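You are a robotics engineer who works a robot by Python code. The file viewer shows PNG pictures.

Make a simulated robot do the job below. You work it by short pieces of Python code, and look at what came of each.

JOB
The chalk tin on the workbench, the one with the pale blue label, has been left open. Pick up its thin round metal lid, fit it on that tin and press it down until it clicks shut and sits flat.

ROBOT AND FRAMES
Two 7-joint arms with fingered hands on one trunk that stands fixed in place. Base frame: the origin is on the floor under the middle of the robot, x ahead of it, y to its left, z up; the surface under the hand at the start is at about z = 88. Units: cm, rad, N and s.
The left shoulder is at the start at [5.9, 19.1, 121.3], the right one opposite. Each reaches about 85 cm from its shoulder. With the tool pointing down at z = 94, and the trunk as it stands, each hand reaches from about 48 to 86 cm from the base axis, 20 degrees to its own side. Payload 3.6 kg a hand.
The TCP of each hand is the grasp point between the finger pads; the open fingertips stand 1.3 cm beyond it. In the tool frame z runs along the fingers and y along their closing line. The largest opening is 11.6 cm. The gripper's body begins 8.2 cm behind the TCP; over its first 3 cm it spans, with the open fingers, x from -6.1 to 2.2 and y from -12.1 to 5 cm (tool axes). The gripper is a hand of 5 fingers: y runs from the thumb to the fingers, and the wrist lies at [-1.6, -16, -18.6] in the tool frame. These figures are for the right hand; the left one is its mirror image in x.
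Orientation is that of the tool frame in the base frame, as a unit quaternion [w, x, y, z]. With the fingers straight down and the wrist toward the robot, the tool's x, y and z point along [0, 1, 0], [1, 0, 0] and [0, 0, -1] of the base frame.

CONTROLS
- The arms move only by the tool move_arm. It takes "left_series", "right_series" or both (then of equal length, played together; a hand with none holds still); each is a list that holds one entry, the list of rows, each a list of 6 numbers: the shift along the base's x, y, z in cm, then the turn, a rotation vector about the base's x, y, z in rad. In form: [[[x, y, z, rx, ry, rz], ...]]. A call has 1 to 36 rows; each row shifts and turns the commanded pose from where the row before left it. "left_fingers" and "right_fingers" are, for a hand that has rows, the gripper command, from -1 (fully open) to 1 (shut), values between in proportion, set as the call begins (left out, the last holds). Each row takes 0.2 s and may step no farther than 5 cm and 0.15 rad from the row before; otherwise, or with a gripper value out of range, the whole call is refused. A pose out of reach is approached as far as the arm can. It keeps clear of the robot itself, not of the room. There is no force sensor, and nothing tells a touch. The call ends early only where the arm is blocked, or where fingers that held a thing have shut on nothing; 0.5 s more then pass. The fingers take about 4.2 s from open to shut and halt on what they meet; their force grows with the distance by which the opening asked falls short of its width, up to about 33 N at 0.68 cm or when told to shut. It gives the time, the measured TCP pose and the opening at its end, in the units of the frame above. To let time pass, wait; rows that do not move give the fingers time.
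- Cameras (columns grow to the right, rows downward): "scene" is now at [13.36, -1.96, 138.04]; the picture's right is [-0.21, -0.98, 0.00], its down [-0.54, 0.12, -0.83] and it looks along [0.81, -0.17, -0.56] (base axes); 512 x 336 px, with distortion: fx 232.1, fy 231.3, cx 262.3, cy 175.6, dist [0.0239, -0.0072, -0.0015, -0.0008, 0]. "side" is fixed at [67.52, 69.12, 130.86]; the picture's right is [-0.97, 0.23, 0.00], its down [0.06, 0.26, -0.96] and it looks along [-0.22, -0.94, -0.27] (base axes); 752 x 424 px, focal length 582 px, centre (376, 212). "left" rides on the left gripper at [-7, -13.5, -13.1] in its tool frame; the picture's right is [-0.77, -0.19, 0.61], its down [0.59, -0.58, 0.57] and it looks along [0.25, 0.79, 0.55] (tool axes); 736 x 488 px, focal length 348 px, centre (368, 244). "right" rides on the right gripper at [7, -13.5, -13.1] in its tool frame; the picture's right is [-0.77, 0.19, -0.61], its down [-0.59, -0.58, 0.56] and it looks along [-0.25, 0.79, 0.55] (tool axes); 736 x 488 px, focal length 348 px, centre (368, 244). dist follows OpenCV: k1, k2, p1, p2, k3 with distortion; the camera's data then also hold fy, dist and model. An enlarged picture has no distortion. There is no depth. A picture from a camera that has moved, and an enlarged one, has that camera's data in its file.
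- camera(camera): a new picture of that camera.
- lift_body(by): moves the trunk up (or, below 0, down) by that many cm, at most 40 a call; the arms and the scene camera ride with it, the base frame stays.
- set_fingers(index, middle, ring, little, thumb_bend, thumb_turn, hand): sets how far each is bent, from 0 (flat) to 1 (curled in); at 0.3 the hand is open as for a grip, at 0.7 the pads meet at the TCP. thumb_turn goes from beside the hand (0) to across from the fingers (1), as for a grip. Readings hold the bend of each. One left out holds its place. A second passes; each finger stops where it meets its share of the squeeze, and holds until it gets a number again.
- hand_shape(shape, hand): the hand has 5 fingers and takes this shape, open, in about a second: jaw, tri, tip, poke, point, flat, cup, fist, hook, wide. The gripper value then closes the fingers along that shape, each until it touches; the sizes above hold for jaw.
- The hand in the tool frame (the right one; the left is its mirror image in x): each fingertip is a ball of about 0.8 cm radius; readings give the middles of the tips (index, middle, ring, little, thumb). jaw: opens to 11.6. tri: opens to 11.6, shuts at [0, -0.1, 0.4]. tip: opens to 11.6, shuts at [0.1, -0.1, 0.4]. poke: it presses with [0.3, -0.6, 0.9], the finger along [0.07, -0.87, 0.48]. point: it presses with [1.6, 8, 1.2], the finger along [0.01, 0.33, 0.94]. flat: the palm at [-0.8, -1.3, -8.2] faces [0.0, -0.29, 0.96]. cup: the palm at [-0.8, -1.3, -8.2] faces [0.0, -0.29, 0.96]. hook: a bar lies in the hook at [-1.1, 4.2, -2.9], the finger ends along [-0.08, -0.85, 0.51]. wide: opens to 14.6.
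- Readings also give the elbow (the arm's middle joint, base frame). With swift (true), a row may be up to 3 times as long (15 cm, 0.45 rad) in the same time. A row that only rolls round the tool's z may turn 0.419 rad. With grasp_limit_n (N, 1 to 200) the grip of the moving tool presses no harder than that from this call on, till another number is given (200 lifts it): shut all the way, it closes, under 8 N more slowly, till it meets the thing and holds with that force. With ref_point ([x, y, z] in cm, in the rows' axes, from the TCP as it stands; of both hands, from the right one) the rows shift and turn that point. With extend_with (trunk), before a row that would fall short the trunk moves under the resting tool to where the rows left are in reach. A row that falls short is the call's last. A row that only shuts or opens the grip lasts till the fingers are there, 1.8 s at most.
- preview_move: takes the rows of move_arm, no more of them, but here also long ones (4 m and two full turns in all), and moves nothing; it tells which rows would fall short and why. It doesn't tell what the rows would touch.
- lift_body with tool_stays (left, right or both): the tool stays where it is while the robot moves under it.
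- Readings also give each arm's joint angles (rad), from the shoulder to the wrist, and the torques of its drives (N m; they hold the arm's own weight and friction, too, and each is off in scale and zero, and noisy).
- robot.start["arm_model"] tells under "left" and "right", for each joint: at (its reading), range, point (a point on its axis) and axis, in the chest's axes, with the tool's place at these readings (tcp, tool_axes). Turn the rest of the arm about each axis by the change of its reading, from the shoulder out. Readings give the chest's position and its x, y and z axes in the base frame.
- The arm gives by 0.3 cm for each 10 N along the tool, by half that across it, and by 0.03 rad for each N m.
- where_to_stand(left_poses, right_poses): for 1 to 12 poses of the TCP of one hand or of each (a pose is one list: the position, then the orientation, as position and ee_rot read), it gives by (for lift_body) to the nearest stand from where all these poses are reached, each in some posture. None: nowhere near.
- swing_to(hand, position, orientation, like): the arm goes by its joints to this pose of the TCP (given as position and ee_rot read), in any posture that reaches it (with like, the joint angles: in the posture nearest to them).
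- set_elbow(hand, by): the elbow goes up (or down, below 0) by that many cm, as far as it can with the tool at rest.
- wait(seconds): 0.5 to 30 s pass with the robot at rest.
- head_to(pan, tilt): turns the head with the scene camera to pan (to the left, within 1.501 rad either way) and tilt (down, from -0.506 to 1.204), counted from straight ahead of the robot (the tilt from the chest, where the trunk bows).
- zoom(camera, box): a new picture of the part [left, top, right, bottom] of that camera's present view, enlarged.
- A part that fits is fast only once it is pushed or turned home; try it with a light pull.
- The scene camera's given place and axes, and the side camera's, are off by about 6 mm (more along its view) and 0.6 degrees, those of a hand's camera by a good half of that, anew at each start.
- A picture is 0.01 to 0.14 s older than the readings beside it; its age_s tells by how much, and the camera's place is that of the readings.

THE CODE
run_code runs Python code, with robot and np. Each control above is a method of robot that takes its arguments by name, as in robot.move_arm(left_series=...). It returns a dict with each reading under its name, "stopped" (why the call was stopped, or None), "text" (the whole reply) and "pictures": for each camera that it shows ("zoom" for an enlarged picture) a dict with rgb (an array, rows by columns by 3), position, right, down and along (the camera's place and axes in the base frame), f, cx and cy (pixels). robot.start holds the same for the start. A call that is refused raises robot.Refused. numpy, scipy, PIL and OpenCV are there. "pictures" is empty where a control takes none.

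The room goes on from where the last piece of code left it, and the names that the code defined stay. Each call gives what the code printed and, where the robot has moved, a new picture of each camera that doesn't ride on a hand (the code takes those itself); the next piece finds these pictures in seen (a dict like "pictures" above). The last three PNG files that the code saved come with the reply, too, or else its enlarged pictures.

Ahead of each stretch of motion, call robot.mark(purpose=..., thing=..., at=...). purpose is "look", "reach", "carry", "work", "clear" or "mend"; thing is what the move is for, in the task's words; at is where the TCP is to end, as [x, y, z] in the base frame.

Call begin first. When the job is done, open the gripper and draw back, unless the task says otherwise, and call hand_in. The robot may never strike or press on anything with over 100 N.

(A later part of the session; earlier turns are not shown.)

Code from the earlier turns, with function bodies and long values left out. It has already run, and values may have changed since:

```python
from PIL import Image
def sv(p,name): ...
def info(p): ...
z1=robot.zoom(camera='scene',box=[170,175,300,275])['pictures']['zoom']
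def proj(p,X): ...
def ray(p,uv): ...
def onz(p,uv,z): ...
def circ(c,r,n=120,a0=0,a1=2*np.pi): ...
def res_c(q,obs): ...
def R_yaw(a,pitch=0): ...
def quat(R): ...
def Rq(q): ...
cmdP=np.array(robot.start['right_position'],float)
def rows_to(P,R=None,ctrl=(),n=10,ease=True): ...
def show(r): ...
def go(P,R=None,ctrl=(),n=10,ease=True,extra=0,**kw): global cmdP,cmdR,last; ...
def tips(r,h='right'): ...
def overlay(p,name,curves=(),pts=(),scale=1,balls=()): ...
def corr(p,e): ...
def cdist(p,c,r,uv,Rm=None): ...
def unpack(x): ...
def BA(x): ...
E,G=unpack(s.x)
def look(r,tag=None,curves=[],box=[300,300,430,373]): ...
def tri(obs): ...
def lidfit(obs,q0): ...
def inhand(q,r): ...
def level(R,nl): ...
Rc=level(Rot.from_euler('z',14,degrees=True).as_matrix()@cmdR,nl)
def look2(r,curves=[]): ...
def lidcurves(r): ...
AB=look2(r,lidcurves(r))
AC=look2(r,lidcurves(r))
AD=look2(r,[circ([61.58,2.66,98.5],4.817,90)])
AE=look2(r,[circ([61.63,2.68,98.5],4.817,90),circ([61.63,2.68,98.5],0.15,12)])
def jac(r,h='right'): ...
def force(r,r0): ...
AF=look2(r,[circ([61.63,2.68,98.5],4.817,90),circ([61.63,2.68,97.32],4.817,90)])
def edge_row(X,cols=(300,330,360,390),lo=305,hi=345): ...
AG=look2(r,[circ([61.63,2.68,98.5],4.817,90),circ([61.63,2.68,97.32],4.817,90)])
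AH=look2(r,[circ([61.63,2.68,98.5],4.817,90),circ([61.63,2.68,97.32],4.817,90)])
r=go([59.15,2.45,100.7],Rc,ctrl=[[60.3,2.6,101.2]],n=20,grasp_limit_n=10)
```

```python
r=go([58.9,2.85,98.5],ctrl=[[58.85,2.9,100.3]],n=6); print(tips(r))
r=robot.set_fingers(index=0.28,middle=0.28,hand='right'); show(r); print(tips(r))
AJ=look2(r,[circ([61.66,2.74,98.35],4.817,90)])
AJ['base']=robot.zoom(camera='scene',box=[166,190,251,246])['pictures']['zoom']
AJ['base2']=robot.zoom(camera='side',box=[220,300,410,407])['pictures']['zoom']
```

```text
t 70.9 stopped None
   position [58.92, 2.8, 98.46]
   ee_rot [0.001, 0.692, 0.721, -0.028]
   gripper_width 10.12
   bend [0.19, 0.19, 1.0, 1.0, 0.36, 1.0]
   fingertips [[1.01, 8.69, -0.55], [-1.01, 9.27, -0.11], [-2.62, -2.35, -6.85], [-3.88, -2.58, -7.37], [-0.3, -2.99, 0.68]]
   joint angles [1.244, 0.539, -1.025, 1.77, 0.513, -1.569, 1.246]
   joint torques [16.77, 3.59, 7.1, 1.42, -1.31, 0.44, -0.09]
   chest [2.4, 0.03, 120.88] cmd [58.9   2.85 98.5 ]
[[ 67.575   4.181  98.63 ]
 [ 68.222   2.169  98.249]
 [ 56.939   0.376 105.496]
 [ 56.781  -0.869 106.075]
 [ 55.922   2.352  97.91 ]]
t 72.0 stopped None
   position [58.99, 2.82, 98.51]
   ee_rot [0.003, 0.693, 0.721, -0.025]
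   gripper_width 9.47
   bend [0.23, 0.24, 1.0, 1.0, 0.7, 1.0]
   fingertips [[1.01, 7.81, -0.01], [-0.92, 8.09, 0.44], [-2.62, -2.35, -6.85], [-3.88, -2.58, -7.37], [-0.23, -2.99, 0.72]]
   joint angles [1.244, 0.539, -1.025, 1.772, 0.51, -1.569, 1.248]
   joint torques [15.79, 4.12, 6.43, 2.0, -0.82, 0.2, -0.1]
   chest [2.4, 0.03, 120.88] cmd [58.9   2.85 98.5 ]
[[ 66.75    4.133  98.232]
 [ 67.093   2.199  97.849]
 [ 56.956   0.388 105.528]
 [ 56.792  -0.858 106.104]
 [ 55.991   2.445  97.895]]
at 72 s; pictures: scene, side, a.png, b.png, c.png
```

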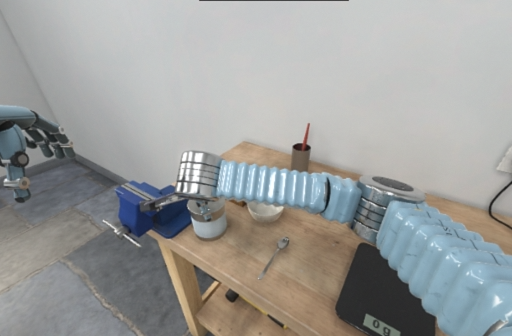

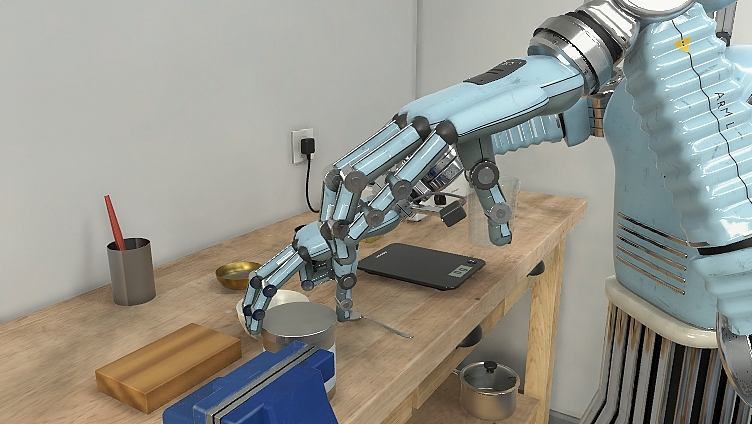

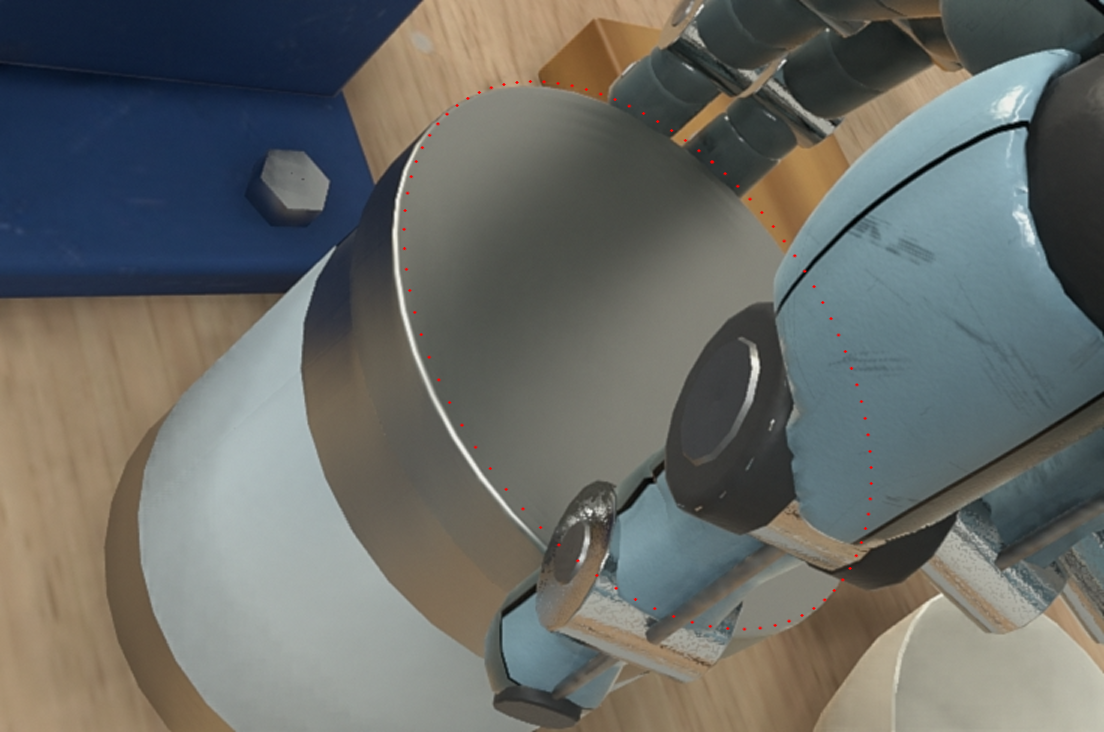

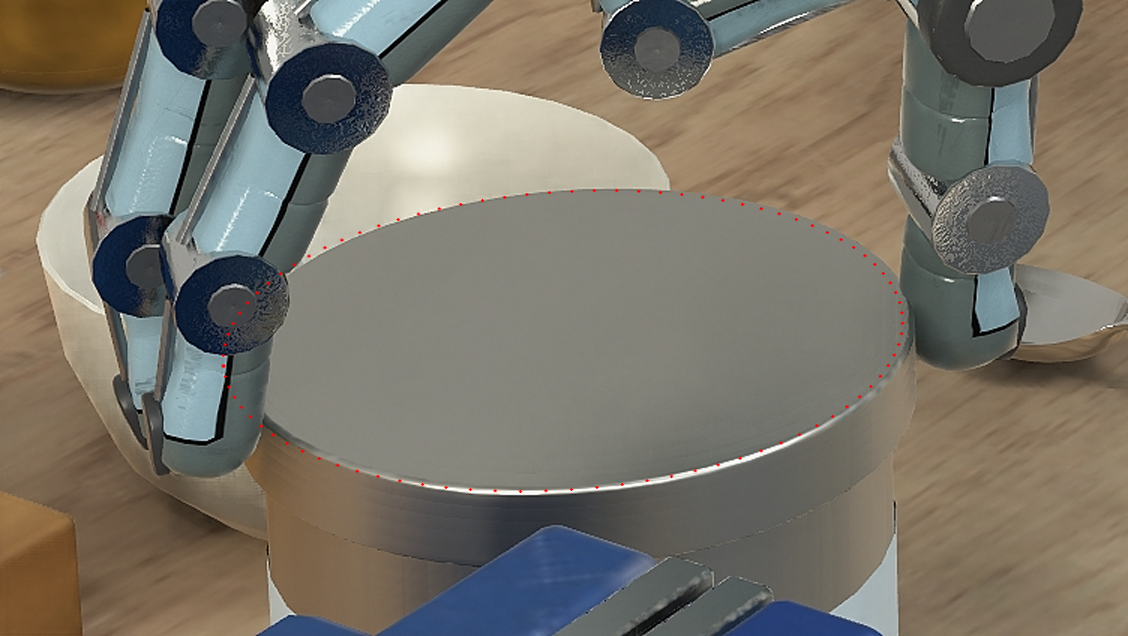

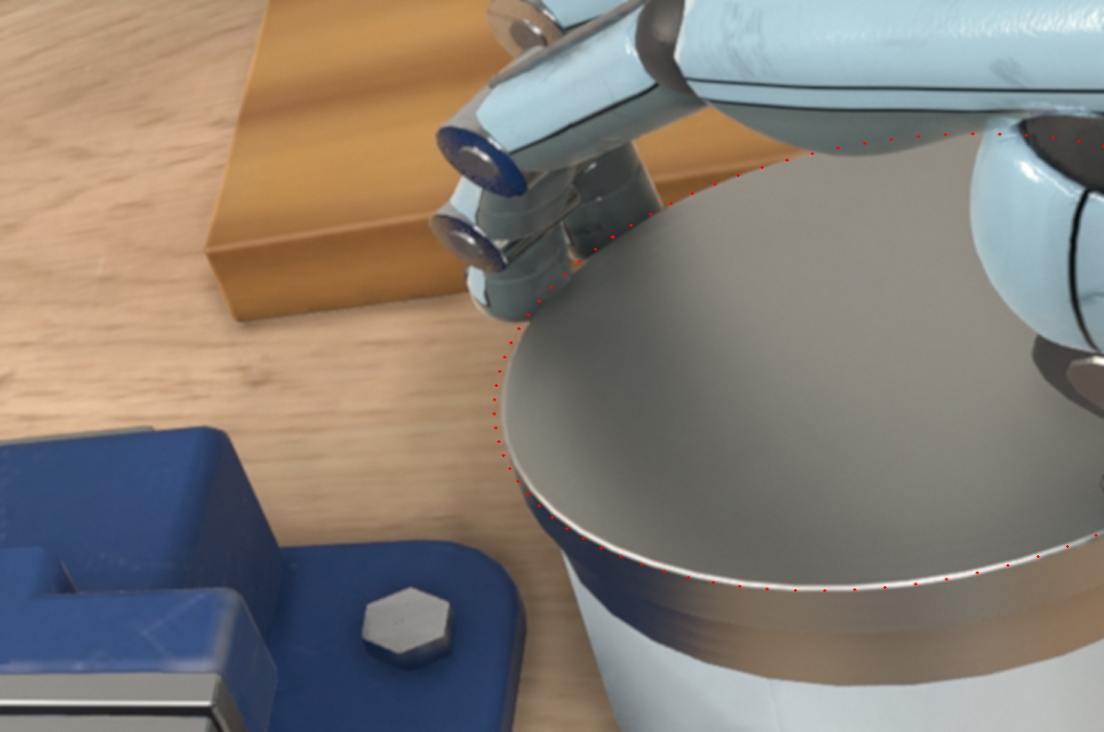

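```python
robot.mark(purpose='work',thing='thin round metal lid',at=[58.9,2.85,99.15])
r=go(cmdP+[0,0,0.65],n=4)
AK=look2(r,[circ([61.5,2.74,98.35],4.817,90)])
AK['base']=robot.zoom(camera='scene',box=[166,190,251,246])['pictures']['zoom']
AK['base2']=robot.zoom(camera='side',box=[220,300,410,407])['pictures']['zoom']
print(edge_row(AJ,lo=285),edge_row(AK,lo=285))
Image.fromarray(np.hstack([AJ['base']['rgb'][:,110:400],AK['base']['rgb'][:,110:400]])).resize((1160,666),Image.BICUBIC).save('c.png')
Image.fromarray(np.hstack([AJ['base2']['rgb'][:,100:520],AK['base2']['rgb'][:,100:520]])).resize((1260,636),Image.BICUBIC).save('b.png')
```

```text
t 73.4 stopped None
   position [58.89, 2.92, 99.12]
   ee_rot [0.002, 0.693, 0.72, -0.027]
   gripper_width 9.45
   bend [0.25, 0.25, 1.0, 1.0, 0.7, 1.0]
   fingertips [[0.99, 7.49, 0.19], [-0.89, 7.9, 0.6], [-2.62, -2.35, -6.85], [-3.88, -2.58, -7.37], [-0.31, -3.35, 0.79]]
   joint angles [1.253, 0.541, -1.016, 1.773, 0.524, -1.578, 1.241]
   joint torques [17.47, 3.54, 7.47, 1.82, -1.36, 0.38, -0.09]
   chest [2.41, 0.04, 120.88] cmd [58.9   2.85 99.15]
[325.268 327.536 327.775 325.952] [311.359 314.869 315.901 314.767]
at 73 s; pictures: scene, side, a.png, c.png, b.png
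```

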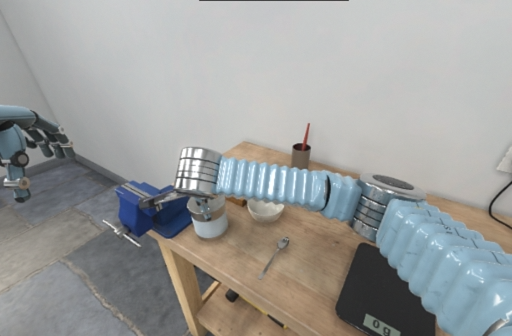

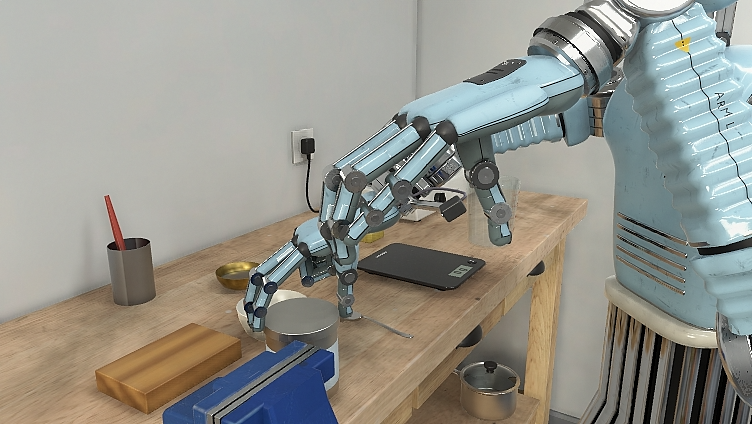

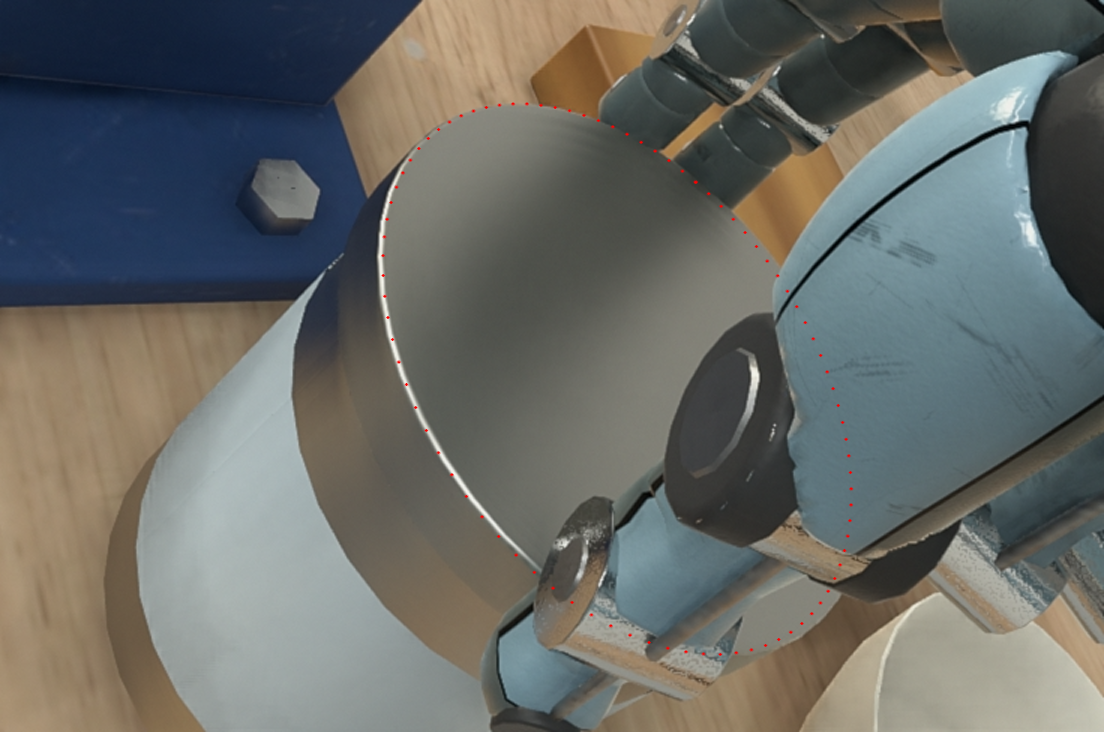

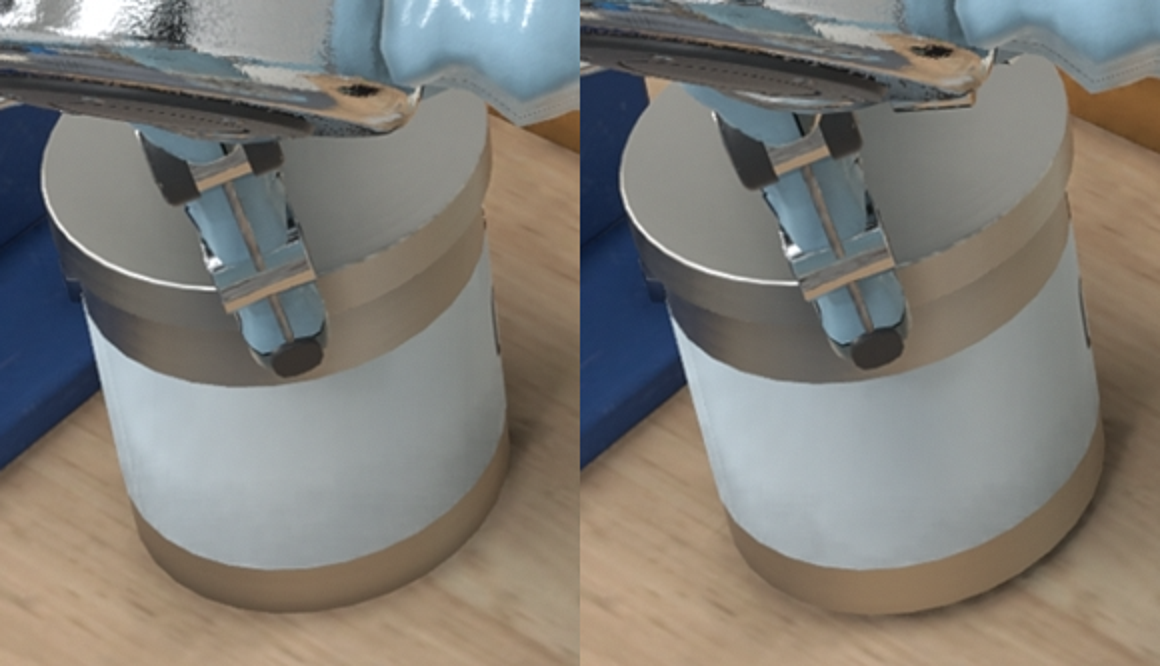

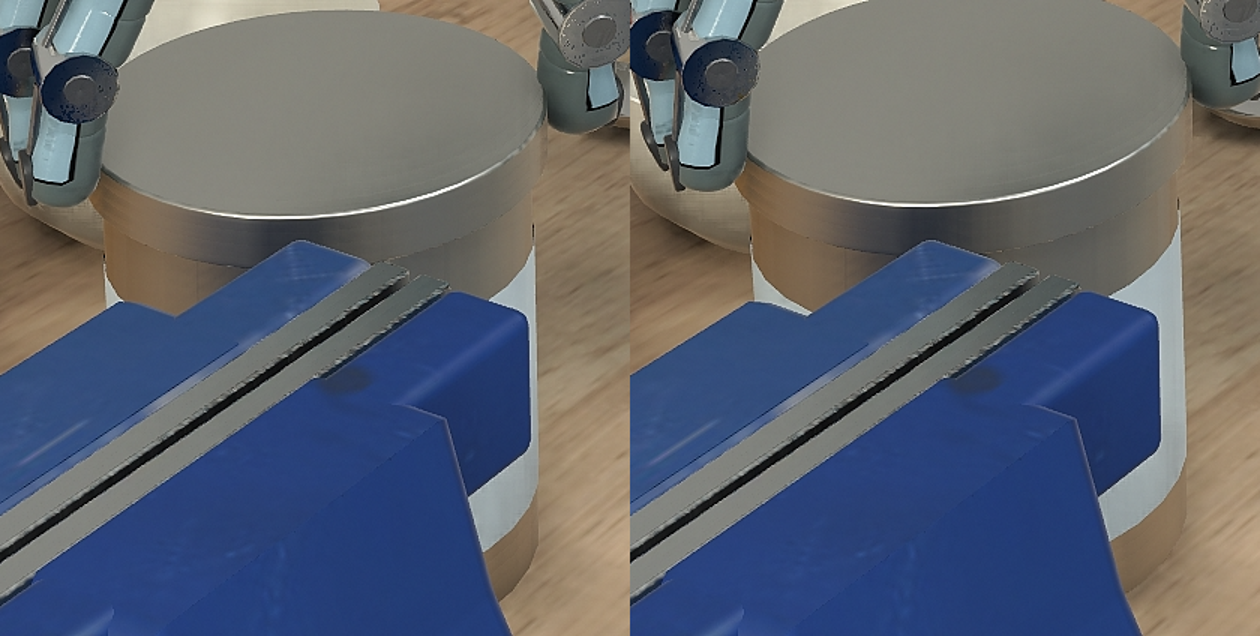

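```python
robot.mark(purpose='work',thing='chalk tin',at=[58.9,2.85,98.55])
r=go(cmdP+[0,0,-0.6],n=4)
robot.mark(purpose='clear',thing='chalk tin',at=[54,-12,116])
r=robot.set_fingers(index=0.2,middle=0.2,thumb_bend=0.45,hand='right'); show(r); print(tips(r))
AL=look2(r,[])
```

```text
t 74.7 stopped None
   position [59.06, 2.76, 98.61]
   ee_rot [0.002, 0.692, 0.721, -0.026]
   gripper_width 9.51
   bend [0.25, 0.25, 1.0, 1.0, 0.7, 1.0]
   fingertips [[0.99, 7.49, 0.19], [-0.9, 7.74, 0.58], [-2.62, -2.35, -6.85], [-3.88, -2.58, -7.37], [-0.45, -3.4, 0.71]]
   joint angles [1.246, 0.538, -1.021, 1.768, 0.511, -1.569, 1.244]
   joint torques [16.68, 3.15, 6.35, 1.46, -1.02, 0.39, -0.09]
   chest [2.38, 0.03, 120.88] cmd [58.9   2.85 98.55]
t 75.7 stopped None
   position [59.07, 2.87, 98.48]
   ee_rot [0.001, 0.692, 0.722, -0.026]
   gripper_width 11.27
   bend [0.2, 0.2, 1.0, 1.0, 0.36, 1.0]
   fingertips [[0.95, 8.54, -0.41], [-1.04, 8.84, 0.07], [-2.62, -2.35, -6.85], [-3.88, -2.58, -7.37], [-0.39, -4.17, 0.72]]
   joint angles [1.246, 0.538, -1.021, 1.766, 0.513, -1.569, 1.243]
   joint torques [17.25, 3.76, 7.16, 1.63, -1.23, 0.34, -0.09]
   chest [2.41, 0.03, 120.88] cmd [58.9   2.85 98.55]
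[[ 67.57    4.191  98.545]
 [ 67.939   2.198  98.13 ]
 [ 57.073   0.423 105.504]
 [ 56.915  -0.825 106.078]
 [ 54.898   2.279  97.926]]
at 76 s; pictures: scene, side, a.png, b.png, c.png
```

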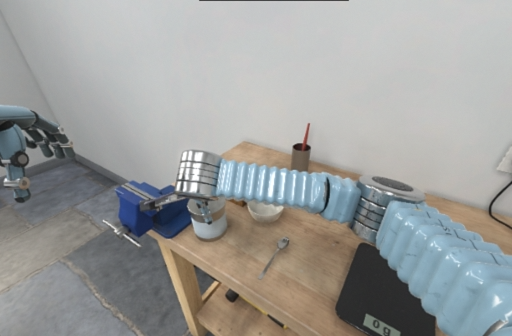

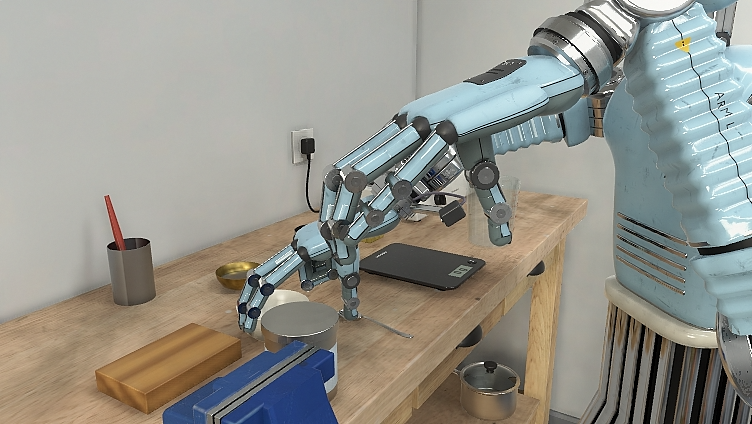

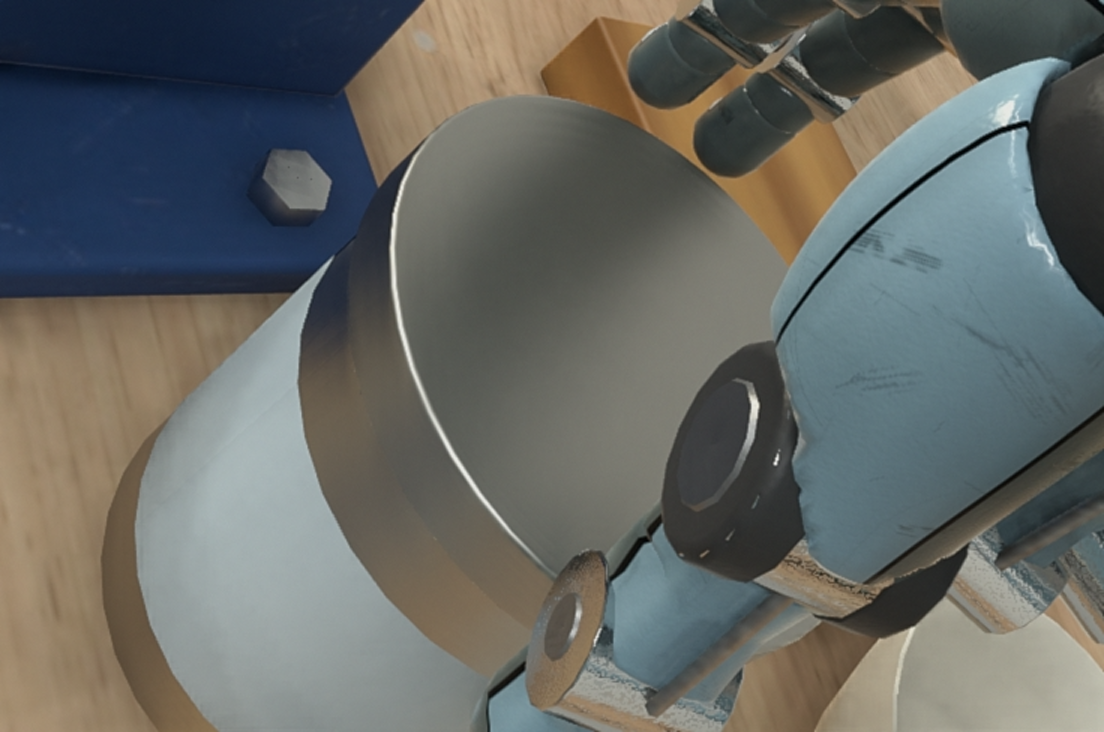

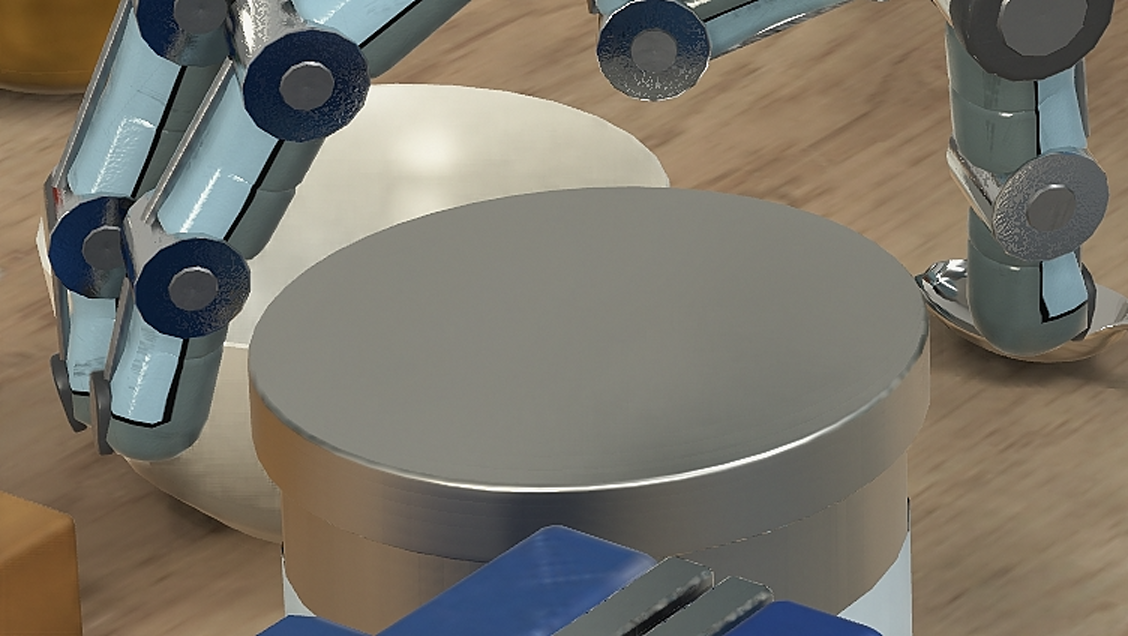

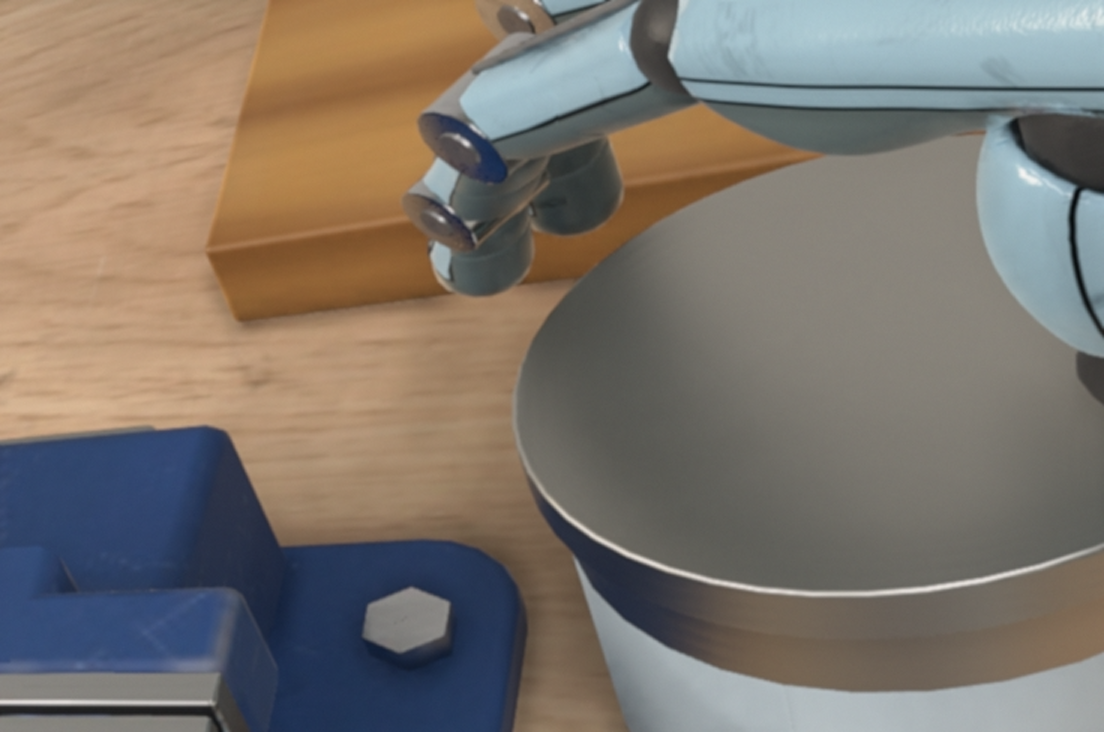

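```python
robot.mark(purpose='clear',thing='chalk tin',at=[54,-16,118])
r=go([54,-16,118],R_yaw(2),ctrl=[cmdP+[0,0,12],[57,-4,117]],n=14)
AM=look2(r,[])
pl,ps=corr(AM['left'],E['left']),corr(AM['sd'],E['side'])
print(edge_row(AL),edge_row(AM))
q=lidfit([(corr(AL['right'],E['right']),'t',np.array([(392,260),(408,165),(455,114),(520,95),(610,112),(700,168),(770,242),(407,360),(455,460),(520,541)])/1.5),
(corr(AL['sd'],E['side']),'t',np.array([(248,360),(929,315),(630,187),(400,224),(820,217),(330,447),(540,490),(750,458),(880,390)])/1.5)],[61.2,2.7,98.35,0,0])
zz=robot.zoom(camera='scene',box=[170,175,300,275])['pictures']['zoom']
Image.fromarray(np.hstack([z1['rgb'],zz['rgb']])).save('a.png')
```

```text
t 79.0 stopped None
   position [54.08, -16.08, 118.01]
   ee_rot [0.0, 0.695, 0.719, 0.0]
   gripper_width 10.48
   bend [0.2, 0.2, 1.0, 1.0, 0.7, 1.0]
   fingertips [[1.06, 8.5, -0.52], [-1.04, 8.84, 0.07], [-2.62, -2.35, -6.85], [-3.88, -2.58, -7.37], [-0.27, -3.39, 0.79]]
   joint angles [1.241, 1.131, -0.511, 2.1, 1.052, -1.681, 0.991]
   joint torques [14.41, 5.6, 6.43, -1.46, -1.14, 0.62, -0.06]
   chest [2.4, 0.01, 120.87] cmd [ 54. -16. 118.]
[322.299 325.319 326.045 325.025] [322.305 325.313 326.051 325.036]
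lid [61.172  2.746 98.275] tilt deg [-0.327  0.154] rms 0.101
at 79 s; pictures: scene, side, b.png, c.png, a.png
```

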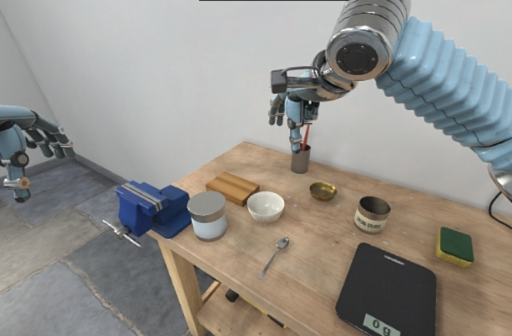

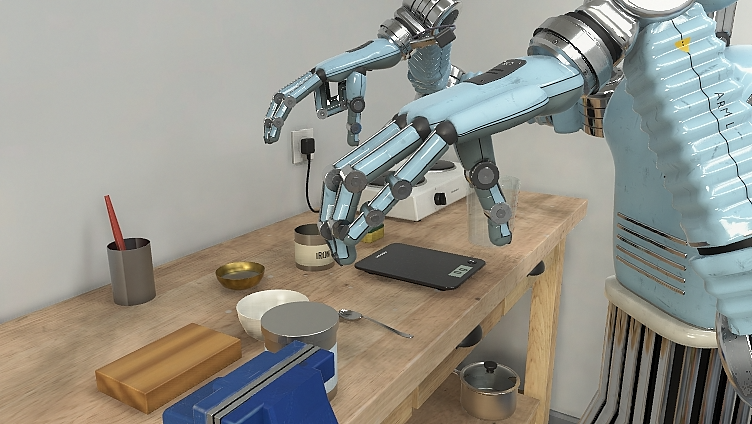

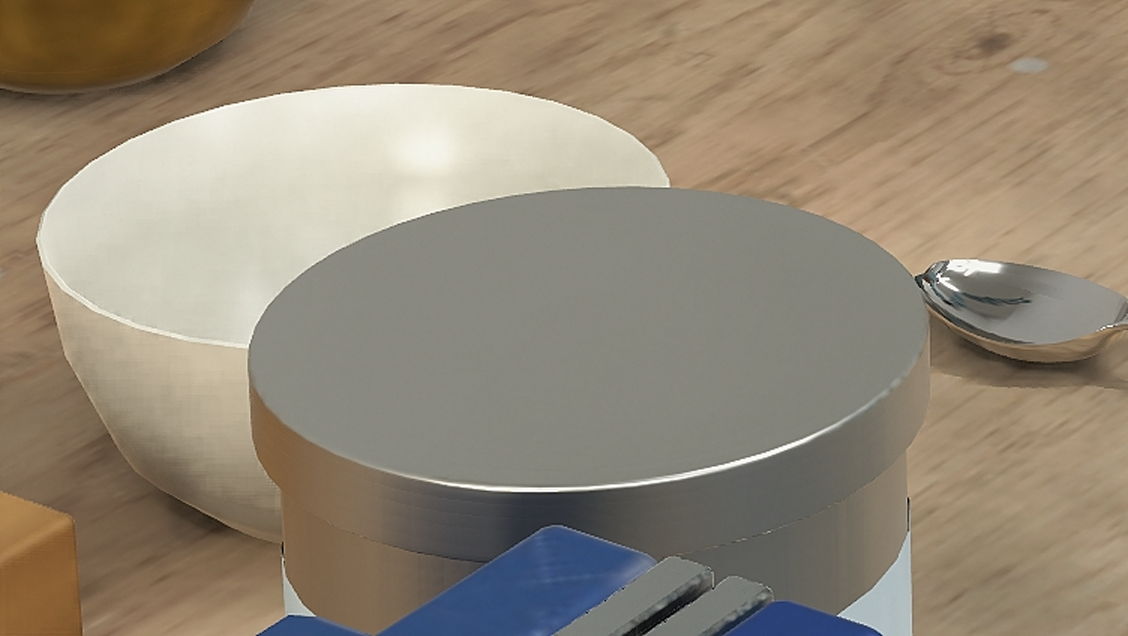

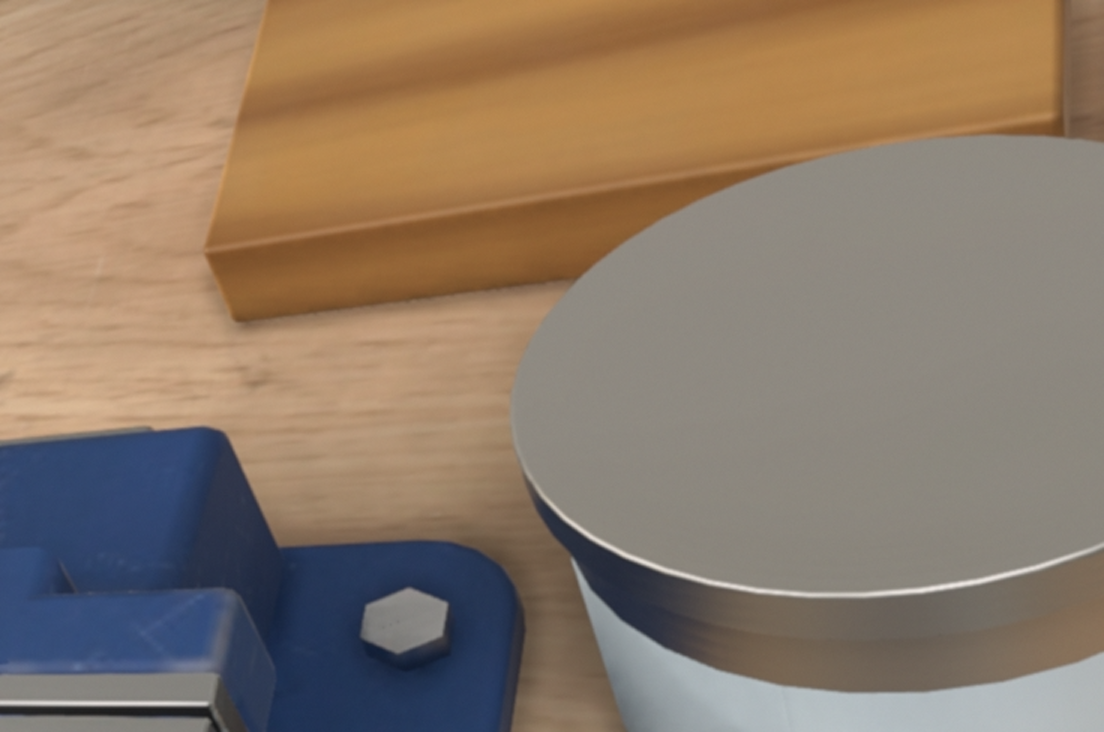

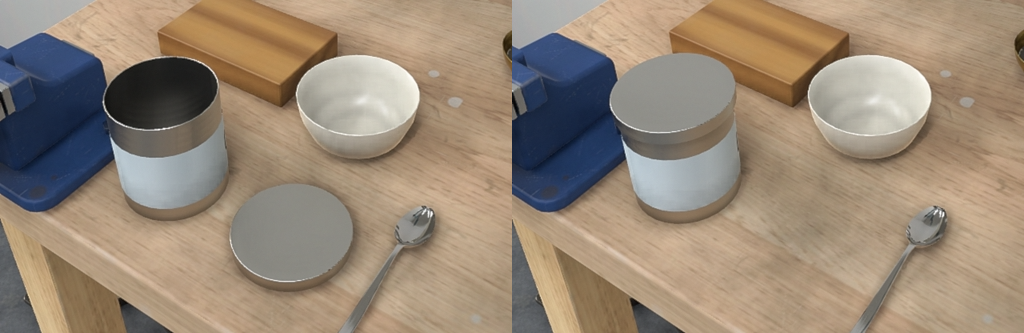

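Request:
hand_in()

```text
Handed in.
```

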